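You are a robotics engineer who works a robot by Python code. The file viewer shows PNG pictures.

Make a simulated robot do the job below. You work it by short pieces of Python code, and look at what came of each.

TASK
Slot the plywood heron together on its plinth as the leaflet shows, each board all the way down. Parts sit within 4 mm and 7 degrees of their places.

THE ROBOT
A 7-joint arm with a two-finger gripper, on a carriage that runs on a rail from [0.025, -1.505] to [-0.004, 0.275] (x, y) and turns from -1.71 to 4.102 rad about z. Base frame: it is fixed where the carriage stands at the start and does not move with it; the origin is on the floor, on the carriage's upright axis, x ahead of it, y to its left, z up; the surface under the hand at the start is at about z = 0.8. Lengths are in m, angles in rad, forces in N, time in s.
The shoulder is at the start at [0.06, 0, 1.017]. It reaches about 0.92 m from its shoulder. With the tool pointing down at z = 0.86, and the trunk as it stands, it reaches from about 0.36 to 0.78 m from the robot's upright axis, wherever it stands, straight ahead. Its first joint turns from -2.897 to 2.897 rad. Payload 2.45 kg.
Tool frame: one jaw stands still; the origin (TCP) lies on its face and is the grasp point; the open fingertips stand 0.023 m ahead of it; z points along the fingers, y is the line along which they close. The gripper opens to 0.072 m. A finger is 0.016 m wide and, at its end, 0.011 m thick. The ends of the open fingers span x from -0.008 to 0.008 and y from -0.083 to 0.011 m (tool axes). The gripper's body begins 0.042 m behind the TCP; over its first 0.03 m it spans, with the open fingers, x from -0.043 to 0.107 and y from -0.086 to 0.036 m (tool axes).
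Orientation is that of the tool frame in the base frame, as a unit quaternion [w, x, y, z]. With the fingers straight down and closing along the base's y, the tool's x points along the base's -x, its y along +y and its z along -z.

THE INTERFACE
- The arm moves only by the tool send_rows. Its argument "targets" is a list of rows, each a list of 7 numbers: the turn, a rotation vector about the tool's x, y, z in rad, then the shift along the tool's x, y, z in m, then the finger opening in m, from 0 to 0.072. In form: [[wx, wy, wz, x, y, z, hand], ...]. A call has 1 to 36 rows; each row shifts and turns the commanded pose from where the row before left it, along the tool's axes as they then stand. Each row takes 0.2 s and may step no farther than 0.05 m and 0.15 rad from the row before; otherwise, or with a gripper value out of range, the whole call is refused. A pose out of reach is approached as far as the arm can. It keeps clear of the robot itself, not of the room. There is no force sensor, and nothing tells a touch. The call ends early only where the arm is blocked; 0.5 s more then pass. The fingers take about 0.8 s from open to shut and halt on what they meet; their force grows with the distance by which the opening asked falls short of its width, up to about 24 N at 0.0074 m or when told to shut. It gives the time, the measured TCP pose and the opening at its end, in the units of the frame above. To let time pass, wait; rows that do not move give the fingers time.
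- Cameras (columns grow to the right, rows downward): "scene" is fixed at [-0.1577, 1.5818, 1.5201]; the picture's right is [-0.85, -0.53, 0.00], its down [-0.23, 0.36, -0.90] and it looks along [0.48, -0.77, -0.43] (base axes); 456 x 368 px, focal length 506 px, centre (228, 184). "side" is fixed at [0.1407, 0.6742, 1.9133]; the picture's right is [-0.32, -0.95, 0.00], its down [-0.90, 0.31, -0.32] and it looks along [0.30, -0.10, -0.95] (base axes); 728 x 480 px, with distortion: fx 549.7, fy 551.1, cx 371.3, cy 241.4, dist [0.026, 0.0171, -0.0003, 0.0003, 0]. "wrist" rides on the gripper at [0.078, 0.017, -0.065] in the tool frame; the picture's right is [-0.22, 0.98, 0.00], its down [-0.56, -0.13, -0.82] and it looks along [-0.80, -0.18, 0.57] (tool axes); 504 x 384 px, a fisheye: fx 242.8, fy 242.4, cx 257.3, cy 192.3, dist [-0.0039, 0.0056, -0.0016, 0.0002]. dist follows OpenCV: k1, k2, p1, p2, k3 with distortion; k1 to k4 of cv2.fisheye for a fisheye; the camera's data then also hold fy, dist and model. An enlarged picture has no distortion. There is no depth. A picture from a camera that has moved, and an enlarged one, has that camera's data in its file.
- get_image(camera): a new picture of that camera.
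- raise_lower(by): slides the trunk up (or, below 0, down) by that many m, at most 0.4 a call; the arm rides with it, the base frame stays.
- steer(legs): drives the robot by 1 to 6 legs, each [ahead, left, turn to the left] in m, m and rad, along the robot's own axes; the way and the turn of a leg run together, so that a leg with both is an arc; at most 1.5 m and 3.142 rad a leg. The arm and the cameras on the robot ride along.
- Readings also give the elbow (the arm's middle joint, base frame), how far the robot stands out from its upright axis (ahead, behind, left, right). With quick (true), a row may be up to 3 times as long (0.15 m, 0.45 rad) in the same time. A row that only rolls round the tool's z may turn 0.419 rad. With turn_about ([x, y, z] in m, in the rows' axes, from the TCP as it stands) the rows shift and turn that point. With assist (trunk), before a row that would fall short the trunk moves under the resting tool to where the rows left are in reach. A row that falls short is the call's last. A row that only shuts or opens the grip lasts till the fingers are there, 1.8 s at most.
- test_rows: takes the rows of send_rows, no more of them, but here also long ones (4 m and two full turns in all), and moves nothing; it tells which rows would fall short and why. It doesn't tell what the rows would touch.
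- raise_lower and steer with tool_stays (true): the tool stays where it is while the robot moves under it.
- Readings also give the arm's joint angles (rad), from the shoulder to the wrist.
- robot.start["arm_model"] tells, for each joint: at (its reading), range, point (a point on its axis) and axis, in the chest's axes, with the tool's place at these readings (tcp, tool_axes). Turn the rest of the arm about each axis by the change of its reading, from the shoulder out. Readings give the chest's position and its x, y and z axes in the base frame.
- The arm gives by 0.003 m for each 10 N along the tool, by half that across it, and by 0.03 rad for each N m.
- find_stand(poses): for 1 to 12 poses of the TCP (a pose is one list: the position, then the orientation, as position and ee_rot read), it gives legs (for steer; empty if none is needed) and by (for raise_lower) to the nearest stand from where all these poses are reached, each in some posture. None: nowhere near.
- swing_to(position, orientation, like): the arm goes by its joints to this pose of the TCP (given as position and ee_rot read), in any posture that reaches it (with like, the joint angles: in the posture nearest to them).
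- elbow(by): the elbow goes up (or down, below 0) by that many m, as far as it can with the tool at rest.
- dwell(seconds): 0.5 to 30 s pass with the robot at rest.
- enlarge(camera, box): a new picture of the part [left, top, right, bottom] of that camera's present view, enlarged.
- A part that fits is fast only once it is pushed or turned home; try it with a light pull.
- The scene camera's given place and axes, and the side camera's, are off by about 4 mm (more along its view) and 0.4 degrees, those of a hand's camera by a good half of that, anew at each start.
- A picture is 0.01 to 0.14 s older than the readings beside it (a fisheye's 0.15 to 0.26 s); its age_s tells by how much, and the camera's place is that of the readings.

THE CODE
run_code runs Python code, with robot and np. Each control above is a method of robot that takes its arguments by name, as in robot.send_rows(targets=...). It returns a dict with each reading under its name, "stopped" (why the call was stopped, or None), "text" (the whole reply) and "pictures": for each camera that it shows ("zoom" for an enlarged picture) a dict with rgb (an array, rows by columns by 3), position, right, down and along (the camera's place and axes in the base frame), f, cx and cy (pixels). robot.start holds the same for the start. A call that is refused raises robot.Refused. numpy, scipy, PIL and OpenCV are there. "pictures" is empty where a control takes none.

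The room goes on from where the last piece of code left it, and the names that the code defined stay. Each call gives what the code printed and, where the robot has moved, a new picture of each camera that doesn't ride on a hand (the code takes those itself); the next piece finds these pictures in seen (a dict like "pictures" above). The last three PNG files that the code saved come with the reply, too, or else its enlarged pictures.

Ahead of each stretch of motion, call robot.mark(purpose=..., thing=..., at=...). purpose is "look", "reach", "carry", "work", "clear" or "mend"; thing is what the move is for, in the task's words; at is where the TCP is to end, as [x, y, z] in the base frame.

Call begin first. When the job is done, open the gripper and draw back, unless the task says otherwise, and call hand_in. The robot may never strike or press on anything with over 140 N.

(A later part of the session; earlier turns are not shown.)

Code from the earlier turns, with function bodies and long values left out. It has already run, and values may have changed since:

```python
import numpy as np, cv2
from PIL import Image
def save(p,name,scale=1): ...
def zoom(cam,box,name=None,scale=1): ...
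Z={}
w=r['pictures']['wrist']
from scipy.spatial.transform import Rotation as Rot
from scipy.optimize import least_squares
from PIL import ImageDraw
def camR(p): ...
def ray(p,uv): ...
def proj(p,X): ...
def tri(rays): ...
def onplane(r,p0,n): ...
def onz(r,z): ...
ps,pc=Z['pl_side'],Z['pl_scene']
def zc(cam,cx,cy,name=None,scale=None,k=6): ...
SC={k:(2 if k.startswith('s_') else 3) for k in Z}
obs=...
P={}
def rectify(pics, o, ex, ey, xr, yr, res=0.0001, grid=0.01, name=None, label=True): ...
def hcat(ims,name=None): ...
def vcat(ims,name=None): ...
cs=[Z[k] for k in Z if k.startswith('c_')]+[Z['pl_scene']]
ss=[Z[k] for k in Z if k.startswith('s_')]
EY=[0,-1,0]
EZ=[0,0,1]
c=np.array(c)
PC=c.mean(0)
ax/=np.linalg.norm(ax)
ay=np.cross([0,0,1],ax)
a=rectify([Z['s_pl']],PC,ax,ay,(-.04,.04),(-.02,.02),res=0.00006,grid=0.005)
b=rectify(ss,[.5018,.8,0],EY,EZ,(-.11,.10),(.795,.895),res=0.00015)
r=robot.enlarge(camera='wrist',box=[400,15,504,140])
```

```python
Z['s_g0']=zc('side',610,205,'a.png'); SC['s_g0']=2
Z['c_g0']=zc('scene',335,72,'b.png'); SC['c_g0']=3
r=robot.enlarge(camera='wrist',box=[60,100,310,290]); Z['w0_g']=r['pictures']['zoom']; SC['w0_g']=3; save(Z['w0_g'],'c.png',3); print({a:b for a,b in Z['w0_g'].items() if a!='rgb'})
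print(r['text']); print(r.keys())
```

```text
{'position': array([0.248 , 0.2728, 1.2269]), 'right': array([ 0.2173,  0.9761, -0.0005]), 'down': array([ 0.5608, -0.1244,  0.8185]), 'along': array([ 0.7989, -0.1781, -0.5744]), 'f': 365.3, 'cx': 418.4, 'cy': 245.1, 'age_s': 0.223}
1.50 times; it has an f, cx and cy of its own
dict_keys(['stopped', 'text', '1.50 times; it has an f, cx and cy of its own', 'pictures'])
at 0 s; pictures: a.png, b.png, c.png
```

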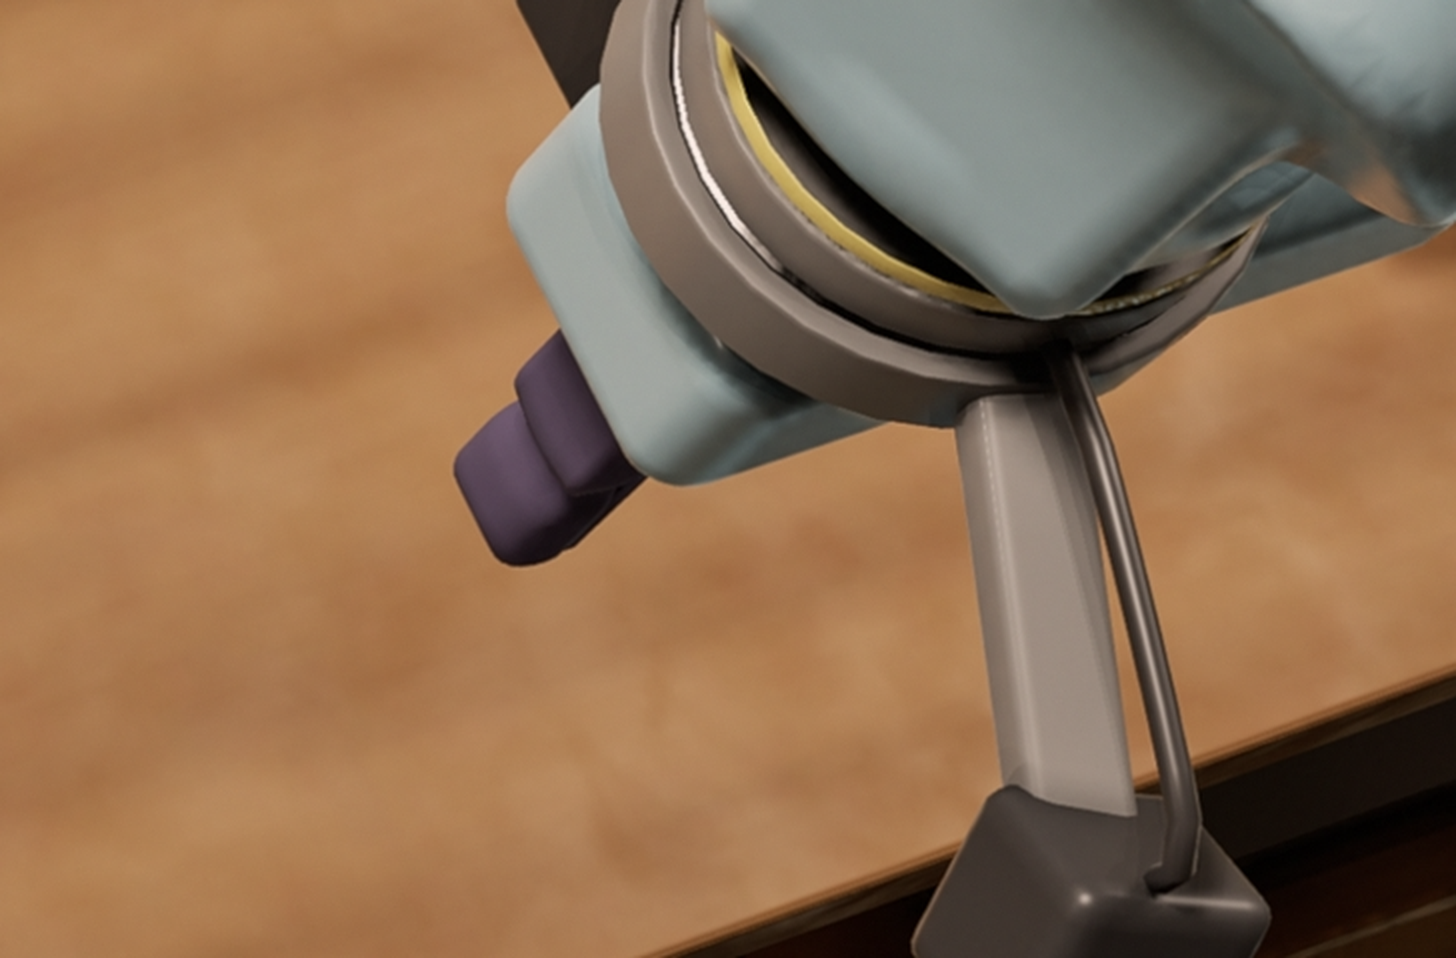

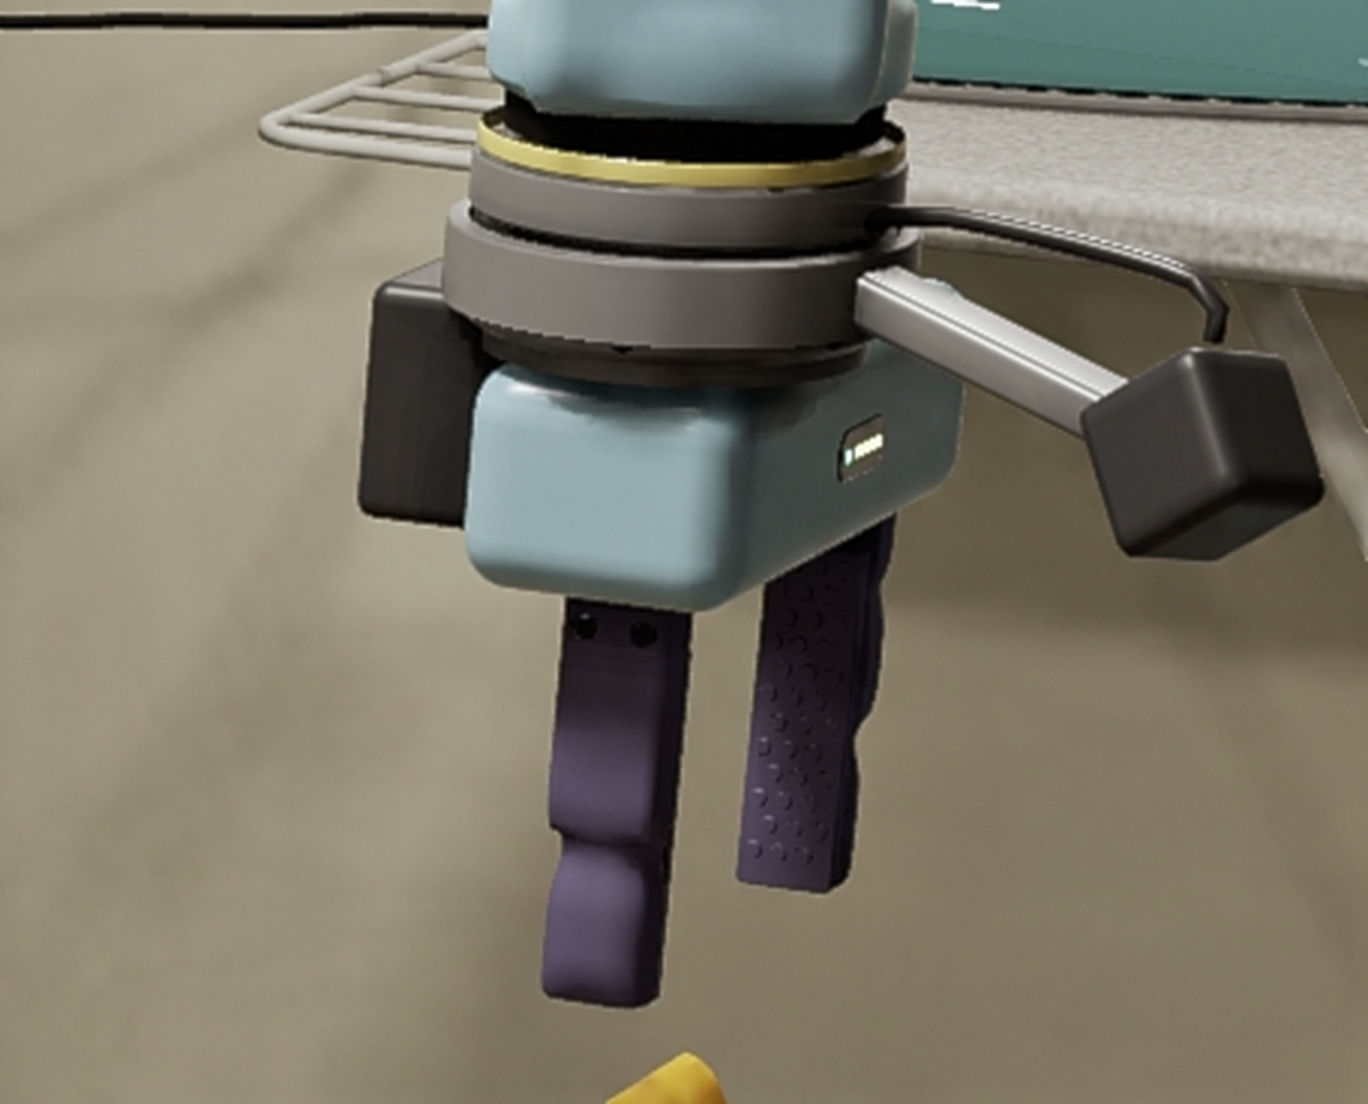

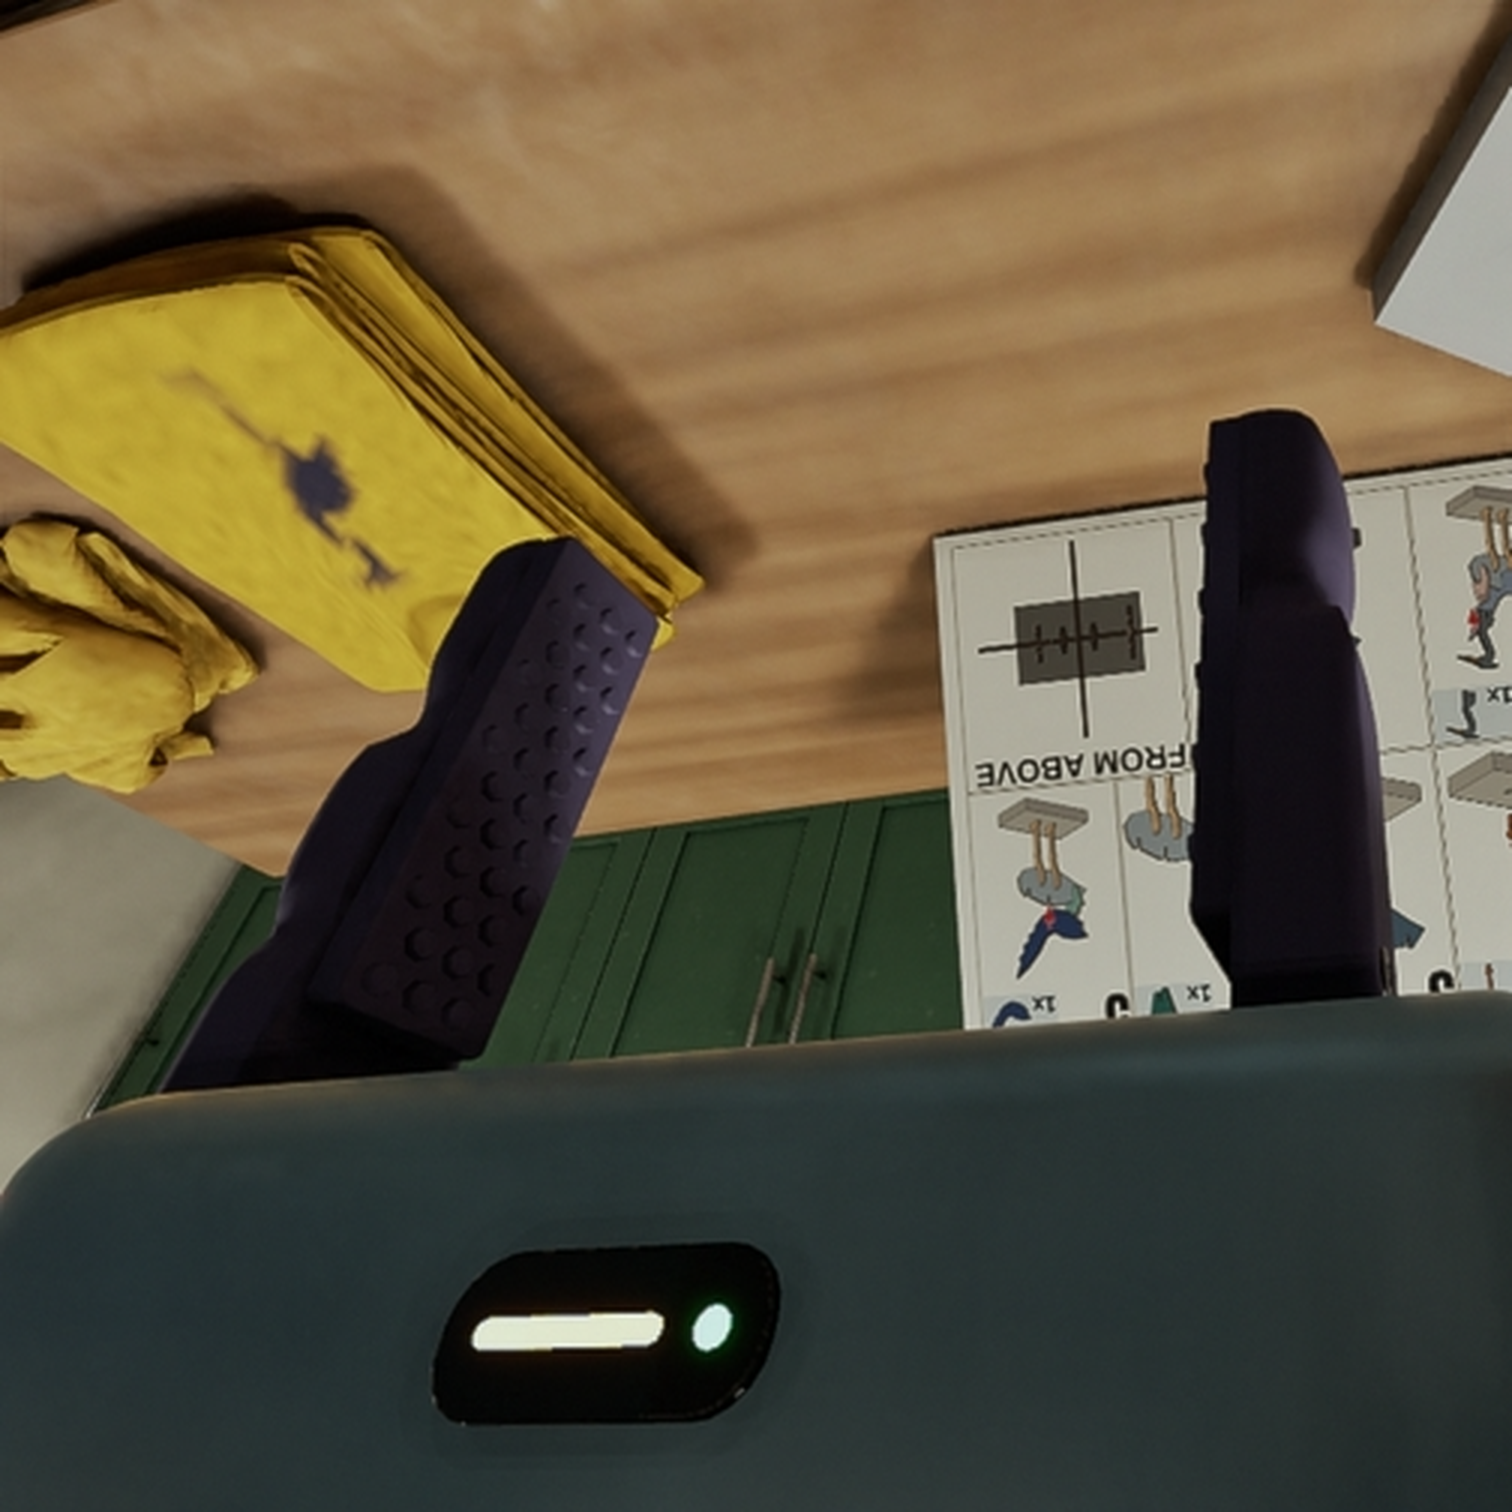

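```python
import copy
def q2R(q): return Rot.from_quat([q[1],q[2],q[3],q[0]]).as_matrix()
def R2q(R):
    q=Rot.from_matrix(R).as_quat(); return [q[3],q[0],q[1],q[2]]
def Rdown(psi,tilt=0):
    a=np.radians(psi); x=np.array([np.cos(a),np.sin(a),0]); z=np.array([0,0,-1.]); R=np.c_[x,np.cross(z,x),z]
    return R@Rot.from_rotvec([0,np.radians(tilt),0]).as_matrix()
POSE={0:(np.array(robot.start['position']),q2R(robot.start['ee_rot']))}
META={k:({'s':'side','c':'scene','w':'wrist'}.get(k[0]),0) for k in Z}; META['pl_side']=('side',0); META['pl_scene']=('scene',0)
SC['c_head']=3
obs['p1']+=[('w0_pl',374,972)];obs['p2']+=[('w0_pl',107,868)];obs['p3']+=[('w0_pl',462,254)]
obs['p4']=[('pl_side',283,577),('w0_pl',795,458)]
obs['heye']+=[('w0_tr',521,921)]
obs['wLf']+=[('w0_tr',950,926)]
tobs={'fF':[('w0_g',1211,423),('s_g0',574,547)],
 'm1':[('w0_g',574,538),('c_g0',829,893)],'m2':[('w0_g',657,618),('c_g0',737,879)],
 'led':[('w0_g',712,1327),('c_g0',849,457)]}
tprior={'fF':([.008,0,.023],.0005),'m1':([.008,-.072,.023],.0005),'m2':([-.008,-.072,.023],.0005),'led':([.02,-.012,-.055],.02)}
CAL={'side':np.zeros(6),'scene':np.zeros(6),'wrist':np.zeros(6)}; DP={}
def rv(v): return Rot.from_rotvec(v).as_matrix()
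def tpose(i,dp=None):
    dp=DP if dp is None else dp
    p,R=POSE[i]; d=dp.get(i,np.zeros(6)); return p+d[:3], rv(d[3:])@R
def fix(n,cal=None,dp=None):
    cal=CAL if cal is None else cal
    p=dict(Z[n]); cam,i=META[n]; c=cal[cam]; M=camR(p); o=np.array(p['position'],float)
    if cam=='wrist':
        p0,R0=POSE[i]; p1,R1=tpose(i,dp)
        o=p1+R1@(WO+c[:3]); M=(R1@rv(c[3:])@WM.T).T
    else:
        o=o+c[:3]; M=M@rv(c[3:]).T
    p['position']=o;p['right'],p['down'],p['along']=M
    return p
WO=POSE[0][1].T@(w['position']-POSE[0][0]); WM=camR(w)@POSE[0][1]; print(WO,WM)
def Rtray(psi): return Rdown(psi)
poses=[[.395,.553,.96]+R2q(Rdown(90)),[.398,.915,.96]+R2q(Rdown(90)),[.505,.79,.87]+R2q(Rdown(90)),[.61,.784,.855]+R2q(Rdown(90)),[.49,.355,.96]+R2q(Rdown(55)),[.54,.32,1.2]+R2q(Rdown(145))]
print(robot.find_stand(poses=poses)['text'])
poses[3]=[.61,.784,.855]+R2q(Rdown(90,10)); print(Rdown(90,10))
print(robot.find_stand(poses=poses)['text'])
poses[3]=[.61,.784,.855]+R2q(Rdown(90,15))
print(robot.find_stand(poses=poses)['text'])
```

```text
[ 0.0777  0.0166 -0.0651] [[-0.2173  0.9761  0.0005]
 [-0.5608 -0.1244 -0.8185]
 [-0.7989 -0.1781  0.5744]]
legs: None
by: None
[[ 0.      1.      0.    ]
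 [ 0.9848 -0.      0.1736]
 [ 0.1736  0.     -0.9848]]
legs: None
by: None
legs: None
by: None
at 0 s; pictures: scene, side
```

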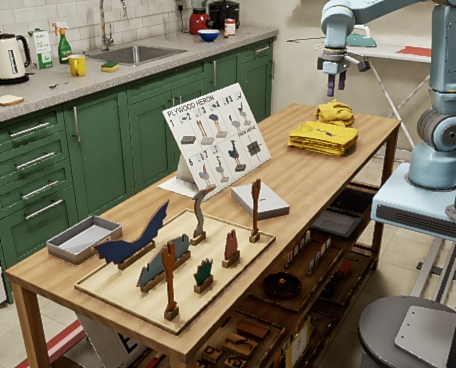

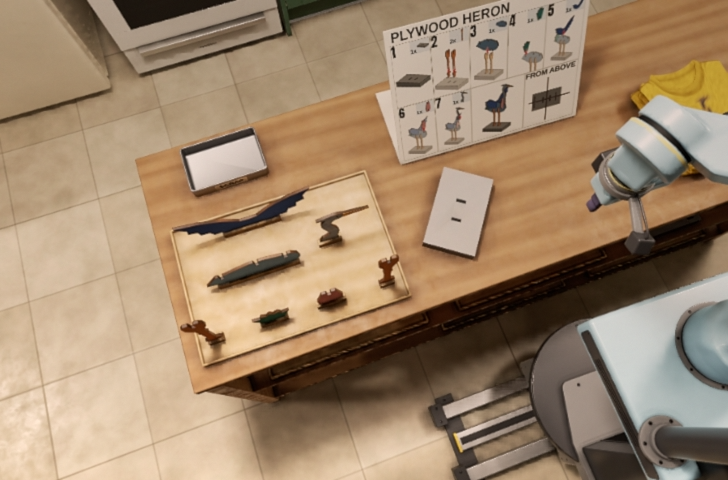

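```python
for p in poses: print(np.array(p[:3]),robot.find_stand(poses=[p])['text'].replace('\n',' '))
for t in (0,10,20,30): print(t,robot.find_stand(poses=[[.61,.784,.855]+R2q(Rdown(90,t))])['text'].replace('\n',' '))
AM=robot.start['arm_model']; q0=np.array(AM['at']); RNG=np.array(AM['range'])
def fk(q,base=(0,0,0,1.017),full=False):
    R=np.eye(3);t=np.zeros(3);pts=[]
    for i in range(7):
        a=np.array(AM['axis'][i],float);a/=np.linalg.norm(a);p=np.array(AM['point'][i])
        pts.append(R@p+t)
        Ri=rv(a*(q[i]-q0[i])); t=R@(p-Ri@p)+t; R=R@Ri
    B=rv([0,0,base[2]]); o=np.array([base[0],base[1],base[3]])
    X=B@(R@np.array(AM['tcp'])+t)+o; RR=B@R@np.array(AM['tool_axes']).T
    return (X,RR,np.array([B@p+o for p in pts])) if full else (X,RR)
def ik(p,R,base,qi=None,wq=0.002):
    qi=q0 if qi is None else np.array(qi)
    def f(q):
        X,RR=fk(q,base); return np.r_[(X-p),0.2*Rot.from_matrix(RR.T@R).as_rotvec(),wq*(q-qi)]
    s=least_squares(f,np.clip(qi,RNG[:,0]+1e-3,RNG[:,1]-1e-3),bounds=(RNG[:,0],RNG[:,1])); return s.x,np.linalg.norm(s.fun[:6])
for hd in (0,0.4,0.7):
  print('heading',hd)
  for p,R in [([.398,.915,.96],Rdown(90)),([.398,.915,1.0],Rdown(90)),([.61,.784,.855],Rdown(90)),([.61,.784,.855],Rdown(90,10)),([.61,.784,.855],Rdown(90,15)),([.61,.784,.855],Rdown(90,20)),([.49,.355,.96],Rdown(55))]:
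    q,e=ik(np.array(p),R,(-.004,.275,hd,1.017),[-.7+hd,.9,0,.8,0,1.4,2]);print(p,q,round(e,4))
```

```text
[0.395 0.553 0.96 ] legs: [[-0.0015, 0.0897, 0.0]] by: 0.0
[0.398 0.915 0.96 ] legs: None by: None
[0.505 0.79  0.87 ] legs: [[-0.0044, 0.2719, 0.0]] by: 0.0
[0.61  0.784 0.855] legs: None by: None
[0.49  0.355 0.96 ] legs: [] by: 0.0
[0.54 0.32 1.2 ] legs: [[-0.0039, 0.2409, 0.0]] by: 0.0
0 legs: None by: None
10 legs: None by: None
20 legs: None by: None
30 legs: [[-0.0044, 0.2719, 0.0]] by: 0.0
heading 0
[0.398, 0.915, 0.96] [-1.1085  1.2998 -0.2719  0.2348 -0.382   1.9665  1.9726] 0.0016
[0.398, 0.915, 1.0] [-1.1076  1.2537 -0.2823  0.2168 -0.4087  2.0319  1.9392] 0.0075
[0.61, 0.784, 0.855] [-0.7638  1.4517 -0.2186  0.214  -0.3092  1.7244  1.76  ] 0.0137
[0.61, 0.784, 0.855] [-0.7306  1.377  -0.1127  0.3862 -0.1869  1.5113  1.7837] 0.0001
[0.61, 0.784, 0.855] [-0.7046  1.2919 -0.0367  0.5862 -0.1015  1.3042  1.8036] 0.0
[0.61, 0.784, 0.855] [-0.6702  1.244   0.028   0.7089 -0.0221  1.1562  1.7937] 0.0
[0.49, 0.355, 0.96] [-0.4182  0.453  -0.3017  2.019  -0.0079  0.8118  1.9581] 0.0
heading 0.4
[0.398, 0.915, 0.96] [-0.7094  1.1205 -0.1818  0.6305 -0.3417  1.6769  2.0641] 0.0
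[0.398, 0.915, 1.0] [-0.7064  1.1212 -0.2098  0.5072 -0.3938  1.8432  1.9931] 0.0001
[0.61, 0.784, 0.855] [-0.3379  1.4492 -0.2312  0.2192 -0.3141  1.7618  1.7137] 0.0048
[0.61, 0.784, 0.855] [-0.3028  1.2794 -0.0765  0.6049 -0.1584  1.3652  1.788 ] 0.0
[0.61, 0.784, 0.855] [-0.2705  1.2306 -0.0156  0.724  -0.0802  1.2188  1.7874] 0.0
[0.61, 0.784, 0.855] [-0.2322  1.1966  0.0466  0.8168 -0.0043  1.0949  1.7683] 0.0
[0.49, 0.355, 0.96] [ 0.0345  0.4552 -0.3037  2.0154 -0.0068  0.8141  1.9021] 0.0
heading 0.7
[0.398, 0.915, 0.96] [-0.3898  1.0742 -0.1664  0.7303 -0.3282  1.6063  2.0689] 0.0
[0.398, 0.915, 1.0] [-0.3885  1.0617 -0.184   0.6348 -0.3779  1.7494  2.0105] 0.0001
[0.61, 0.784, 0.855] [-0.0146  1.4467 -0.232   0.2251 -0.3158  1.7669  1.6866] 0.0027
[0.61, 0.784, 0.855] [ 0.0227  1.2663 -0.0706  0.6341 -0.1551  1.3495  1.7663] 0.0
[0.61, 0.784, 0.855] [ 0.0562  1.2218 -0.0102  0.7437 -0.0783  1.2121  1.7624] 0.0
[0.61, 0.784, 0.855] [ 0.0956  1.1904  0.0521  0.8309 -0.0035  1.0944  1.7413] 0.0
[0.49, 0.355, 0.96] [ 0.3736  0.4693 -0.3032  1.9891 -0.0086  0.8291  1.8609] 0.0
at 0 s; pictures: scene, side
```

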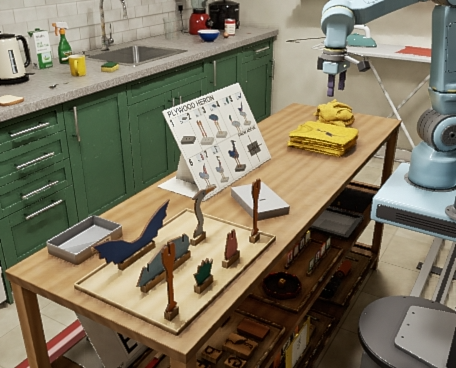

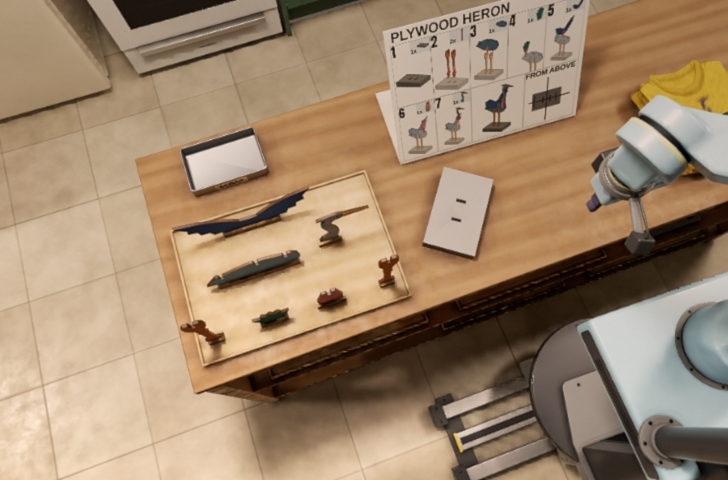

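```python
S0=robot.start['pictures']['side'];C0=robot.start['pictures']['scene']
print('table corner',onz(ray(S0,(195,392)),0.795),onz(ray(S0,(728,212)),0.795))
print('platform',tri([ray(S0,(578,323)),ray(C0,(372,207))]))
for z in (0.75,0.8): print(z,onz(ray(S0,(578,323)),z),onz(ray(S0,(728,272)),z),onz(ray(S0,(640,480)),z))
TP={}
def ba(verbose=True,extra=None):
    global CAL,DP,P,TP
    pn=list(obs); tn=list(tobs); ids=sorted(POSE)
    for k in pn:
        if k not in P: P[k]=tri([ray(fix(n),np.array([u,v])/SC[n]) for n,u,v in obs[k]])[0]
    x0=np.r_[CAL['side'],CAL['scene'],CAL['wrist'],np.concatenate([DP.get(i,np.zeros(6)) for i in ids]),np.concatenate([P[k] for k in pn]),np.concatenate([TP.get(k,np.array(tprior[k][0])) for k in tn])]
    def unpack(x):
        cal={'side':x[:6],'scene':x[6:12],'wrist':x[12:18]};j=18
        dp={i:x[j+6*m:j+6*m+6] for m,i in enumerate(ids)};j+=6*len(ids)
        pp={k:x[j+3*m:j+3*m+3] for m,k in enumerate(pn)};j+=3*len(pn)
        tp={k:x[j+3*m:j+3*m+3] for m,k in enumerate(tn)}
        return cal,dp,pp,tp
    byimg={}
    for k in pn:
        for n,u,v in obs[k]: byimg.setdefault(n,[]).append(('w',k,u,v))
    for k in tn:
        for n,u,v in tobs[k]: byimg.setdefault(n,[]).append(('t',k,u,v))
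    def f(x,rep=False):
        cal,dp,pp,tp=unpack(x); r=[]
        for n,l in byimg.items():
            p=fix(n,cal,dp); t,R=tpose(META[n][1],dp) if META[n][1] in POSE else (None,None)
            X=np.array([pp[k] if a=='w' else t+R@tp[k] for a,k,u,v in l])
            e=(proj(p,X)-np.array([(u,v) for a,k,u,v in l])/SC[n])/0.6
            r.append(e.ravel())
            if rep:
                for (a,k,u,v),ee in zip(l,e):
                    if np.linalg.norm(ee)>2.2: print('  res',n,k,ee*0.6)
        for c,(sp,sr) in {'side':(.004,.006),'scene':(.004,.006),'wrist':(.002,.004)}.items(): r.append(cal[c]/np.r_[[sp]*3,[sr]*3])
        for i in ids: r.append(dp[i]/np.r_[[.0005]*3,[.0015]*3])
        for k in tn: r.append((tp[k]-tprior[k][0])/tprior[k][1])
        r.append(np.array(cons(pp,tp,dp)))
        return np.concatenate(r)
    s=least_squares(f,x0,x_scale=0.001,loss='soft_l1',f_scale=2.0)
    CAL,DP,pp,TP=unpack(s.x); P.update(pp)
    if verbose:
        f(s.x,True); print('cost',s.cost,'n',len(s.fun),len(x0))
        for c in CAL: print(c,CAL[c]*1000)
    return s
def cons(pp,tp,dp):
    r=[];d=lambda a,b:np.linalg.norm(pp[a]-pp[b])
    r+=[(d('p1','p2')-.11)/.0002,(d('p3','p4')-.11)/.0002,(d('p2','p3')-.18)/.0002,(d('p1','p4')-.18)/.0002,(d('p1','p3')-d('p2','p4'))/.0002]
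    r+=[(pp[k][2]-pp['p1'][2])/.0001 for k in ('p2','p3','p4')]
    r+=[(pp[a][2]-pp[b][2])/.0003 for a,b in [('wLf','wRf'),('wf1L','wf1R'),('wf2L','wf2R'),('wf3L','wf3R'),('AsL','BsL'),('AL','BL'),('AR','BR'),('AfL','BfL')]]
    return r
s=ba()
for k in ['p1','p2','p3','p4','AL','AR','AsL','AsR','AfL','AfR','BL','BR','wLf','wRf','btip','bnose','heye']: print(k,P[k])
print(TP,DP)
```

```text
table corner [0.3132 0.9798 0.795 ] [ 0.3081 -0.1951  0.795 ]
platform (array([0.1884, 0.2142, 0.804 ]), [np.float64(0.004207247802805853), np.float64(0.00420724780280594)])
0.75 [0.1949 0.1932 0.75  ] [ 0.1927 -0.1584  0.75  ] [-0.1165  0.2154  0.75  ]
0.8 [0.1926 0.2138 0.8   ] [ 0.1905 -0.1226  0.8   ] [-0.1054  0.2352  0.8   ]
cost 23.80354512142298 n 246 162
side [-0.2339  1.5243  5.8632  4.2941  5.1244 -0.7508]
scene [-0.5919  0.8961  0.5259 -2.5141  1.5505 -0.6318]
wrist [-1.0266  3.8725 -0.2231  0.6617 -0.1759 -4.1213]
p1 [0.5904 0.356  0.826 ]
p2 [0.5269 0.2661 0.826 ]
p3 [0.3799 0.3698 0.826 ]
p4 [0.4433 0.4597 0.826 ]
AL [0.3895 0.5729 0.9808]
AR [0.3893 0.5455 0.9813]
AsL [0.3891 0.5618 0.958 ]
AsR [0.3887 0.556  0.9588]
AfL [0.3891 0.5758 0.8254]
AfR [0.3891 0.5419 0.8248]
BL [0.3902 0.9333 0.9809]
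BR [0.3899 0.9057 0.981 ]
wLf [0.6003 0.9269 0.9108]
wRf [0.5996 0.6511 0.9108]
btip [0.4948 0.9081 0.8299]
bnose [0.4949 0.7102 0.8371]
heye [0.5141 0.619  0.9364]
{'fF': array([0.0076, 0.0008, 0.0231]), 'm1': array([ 0.0078, -0.0722,  0.0228]), 'm2': array([-0.0072, -0.0727,  0.0232]), 'led': array([ 0.0224, -0.019 , -0.0582])} {0: array([ 0.    , -0.    , -0.0001, -0.0002,  0.0001,  0.0001])}
at 0 s; pictures: none, as the robot has not moved
```

```python
robot.mark(purpose='reach',thing='first leg',at=[0.392,0.559,0.965])
r=robot.steer(legs=[[-0.003,0.274,0.35]])
print(r['text'])
LAST=r
```

```text
time: 2.2
position: [0.216, 0.6169, 1.1629]
ee_rot: [0.0, -0.17, 0.985, -0.001]
finger_gap: 0.072
joint angles: [-0.696, 0.033, 0.075, 1.894, -0.415, 1.438, 0.36]
elbow: [0.0771, 0.3333, 1.4228]
trunk travel left (down, up): [-0.5, 0.09]
robot x, y, heading: [-0.0025, 0.2683, 0.341]
stands out: [0.382, 0.751, 0.317, 1.917]
chest position: [-0.0042, 0.2675, 1.0174]
chest axes: [[0.9419, 0.3359, -0.0001], [-0.3359, 0.9419, 0.0001], [0.0002, 0.0, 1.0]]
at 2 s; pictures: scene, side
```

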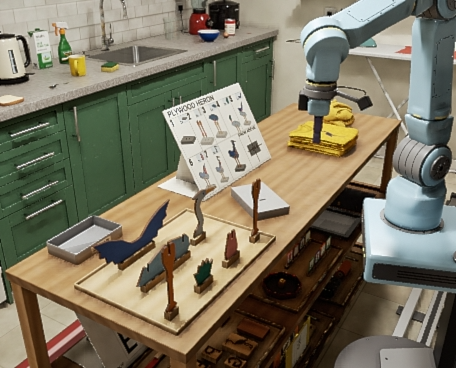

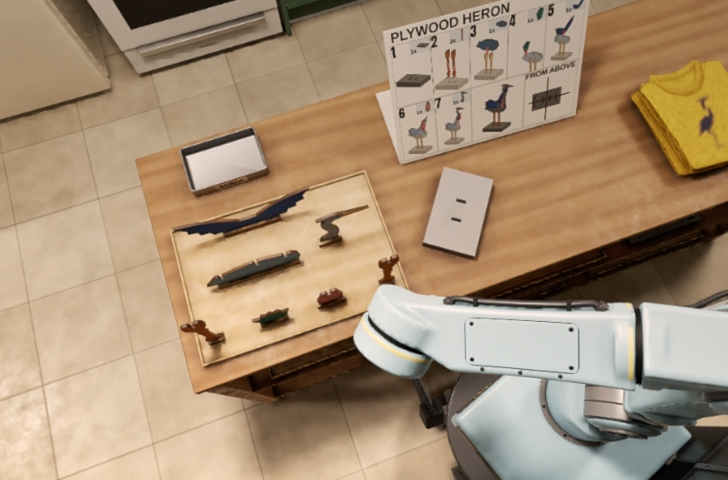

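```python
def newpose(r):
    i=max(POSE)+1
    w=robot.get_image(camera='wrist')['pictures']['wrist']
    R=camR(w).T@WM; p=np.array(r['position'])
    POSE[i]=(p,R); WP[i]=w; RD[i]={k:v for k,v in r.items() if k!='pictures'}
    return i
WP={0:w};RD={}
def zb(cam,box,key,name=None,scale=None,i=None):
    z=robot.enlarge(camera=cam,box=[int(round(b)) for b in box])['pictures']['zoom']
    Z[key]=z; META[key]=(cam,max(POSE) if i is None else i); SC[key]=scale or {'side':2,'scene':3,'wrist':2.5}[cam]
    if name: save(z,name,SC[key])
    return z
def zat(cam,X,key,name=None,k=6,scale=None):
    W,H={'side':(728,480),'scene':(456,368),'wrist':(504,384)}[cam]
    full={'side':S0,'scene':C0,'wrist':WP[max(POSE)]}[cam]
    Z['_f']=full;META['_f']=(cam,max(POSE)); cx,cy=proj(fix('_f'),np.array(X,float))[0]
    w,h=(W/k,H/k) if cam!='wrist' else (W/k,W/k)
    w,h=int(round(w)),int(round(h))
    l=int(round(min(max(cx-w/2,0),W-w)));t=int(round(min(max(cy-h/2,0),H-h)))
    return zb(cam,[l,t,l+w,t+h],key,name,scale)
i=newpose(LAST); print(POSE[i], q2R(LAST['ee_rot']), POSE[i][1].T@(WP[i]['position']-POSE[i][0]))
save(WP[i],'a.png',2)
zat('scene',POSE[i][0]+[0,0,.02],'c_g1','b.png')
CMD=[POSE[i][0].copy(),POSE[i][1].copy(),0.072]
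def rows_from(path,start=None):
    p0,R0=(CMD[0],CMD[1]) if start is None else start; rows=[]
    for p,R,g in path:
        rows.append([float(v) for v in np.r_[Rot.from_matrix(R0.T@R).as_rotvec(),R0.T@(np.array(p)-p0),g]]); p0,R0=np.array(p),R
    return rows
for tgt in ([([.393,.92,1.0],Rdown(90,10),.03),([.393,.92,.965],Rdown(90,10),.03)],[([.393,.92,1.0],Rdown(90,0),.03),([.393,.92,.965],Rdown(90,0),.03)],[([.606,.789,.9],Rdown(90,15),.03),([.606,.789,.86],Rdown(90,15),.03)],[([.606,.789,.9],Rdown(90,10),.03),([.606,.789,.86],Rdown(90,10),.03)]):
    print(robot.test_rows(targets=rows_from(tgt))['text'])
```

```text
(array([0.216 , 0.6169, 1.1629]), array([[-0.942 , -0.3357, -0.001 ],
       [-0.3357,  0.942 , -0.0002],
       [ 0.001 ,  0.0002, -1.    ]])) [[-0.9421 -0.3352  0.0003]
 [-0.3352  0.9421 -0.002 ]
 [ 0.0003 -0.002  -1.    ]] [ 0.0773  0.0179 -0.0647]
every row is in reach
would fall short: row 1 (row 1: the arm is stretched; short by 0.004 m and 0.017 rad; another posture of the arm reaches the last pose; with assist the robot looks for a place from which the rows are in reach)
every row is in reach
every row is in reach
at 2 s; pictures: scene, side, a.png, b.png
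```

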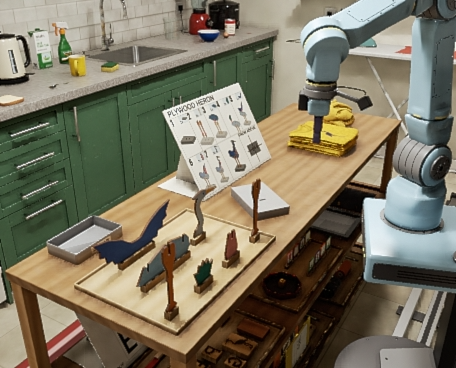

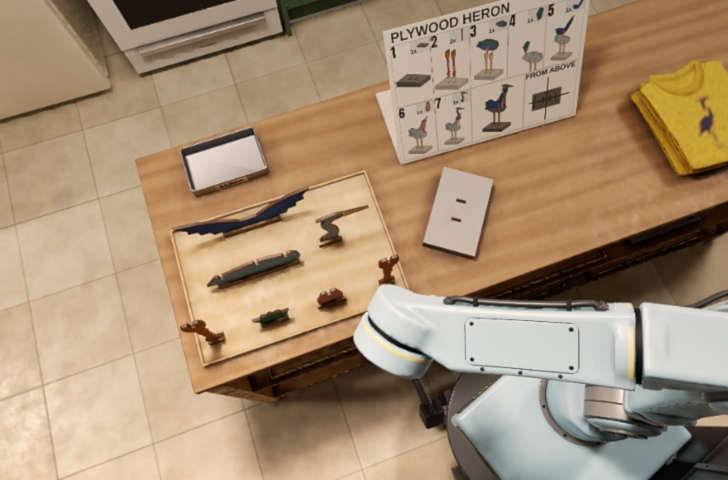

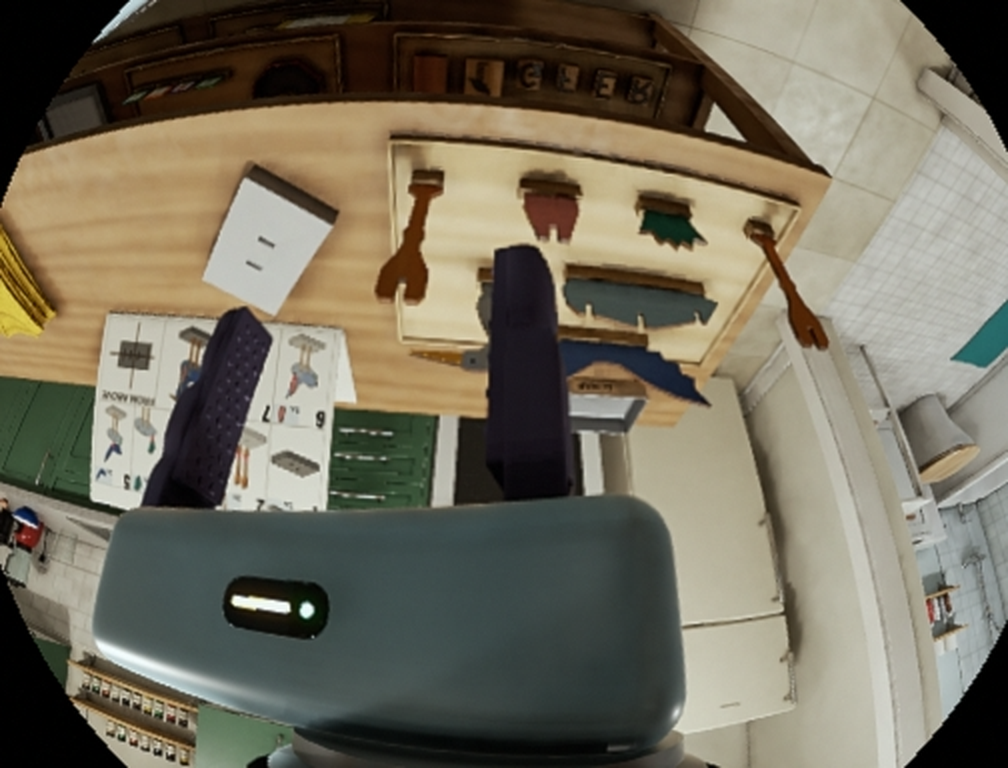

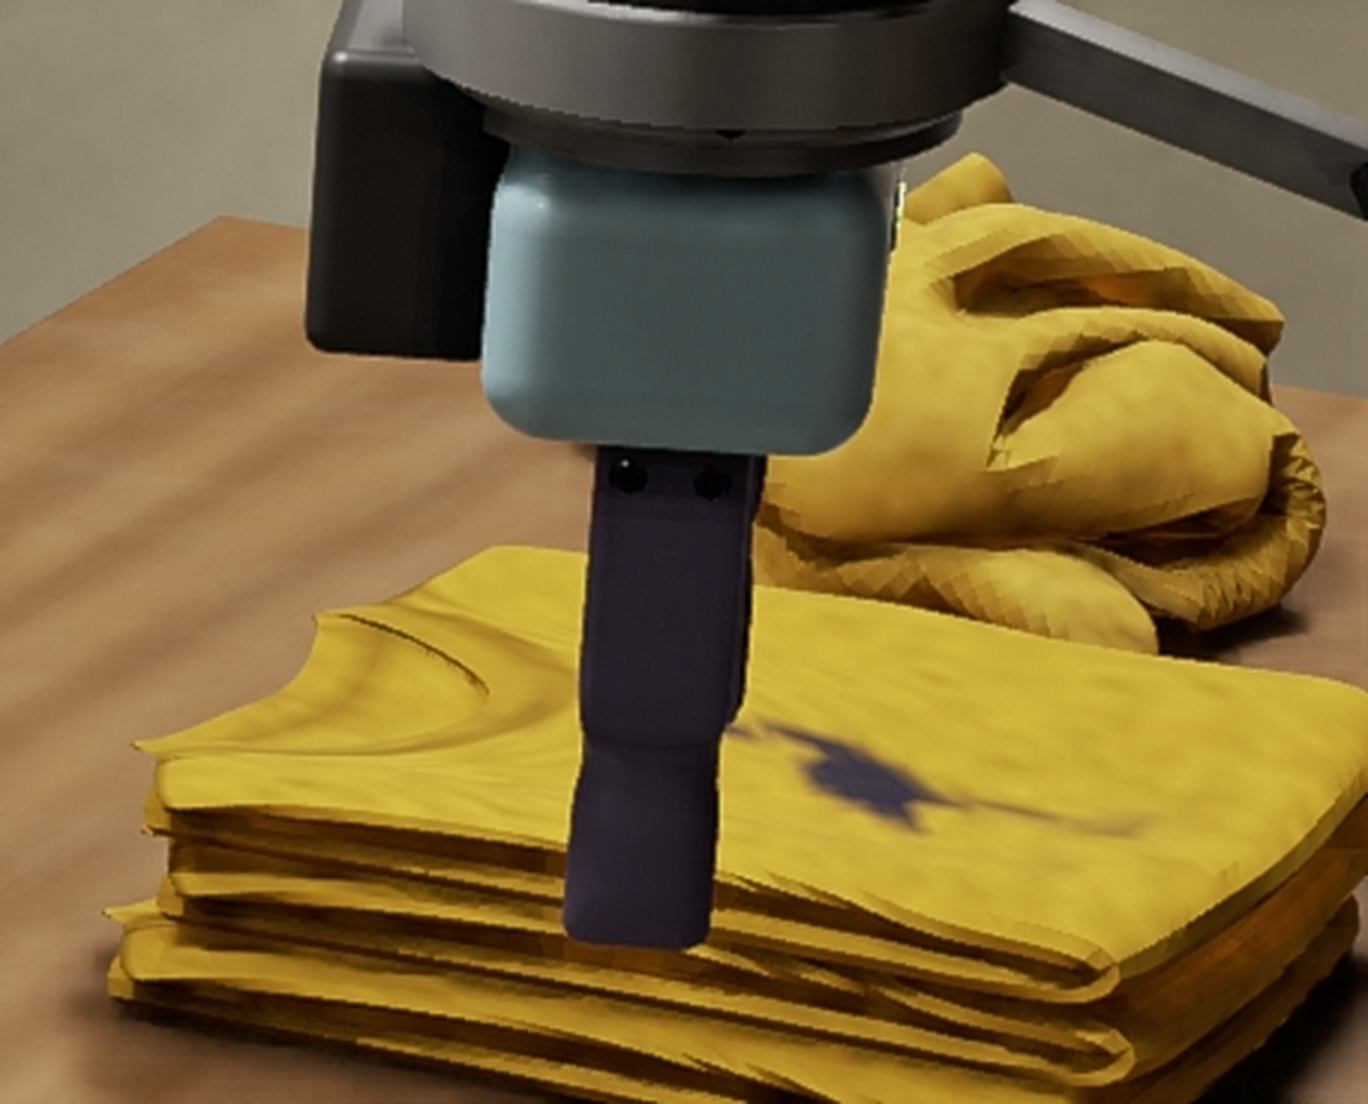

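```python
zb('wrist',[92,72,180,162],'w1_pl','a.png')
zb('wrist',[180,75,300,195],'w1_A','b.png')
zb('wrist',[275,85,420,210],'w1_B','c.png',scale=3)
print([(k,Z[k]['f']) for k in ('w1_pl','w1_A','w1_B')])
```

```text
[('w1_pl', 876.1), ('w1_A', 902.2), ('w1_B', 636.0)]
at 2 s; pictures: a.png, b.png, c.png
```

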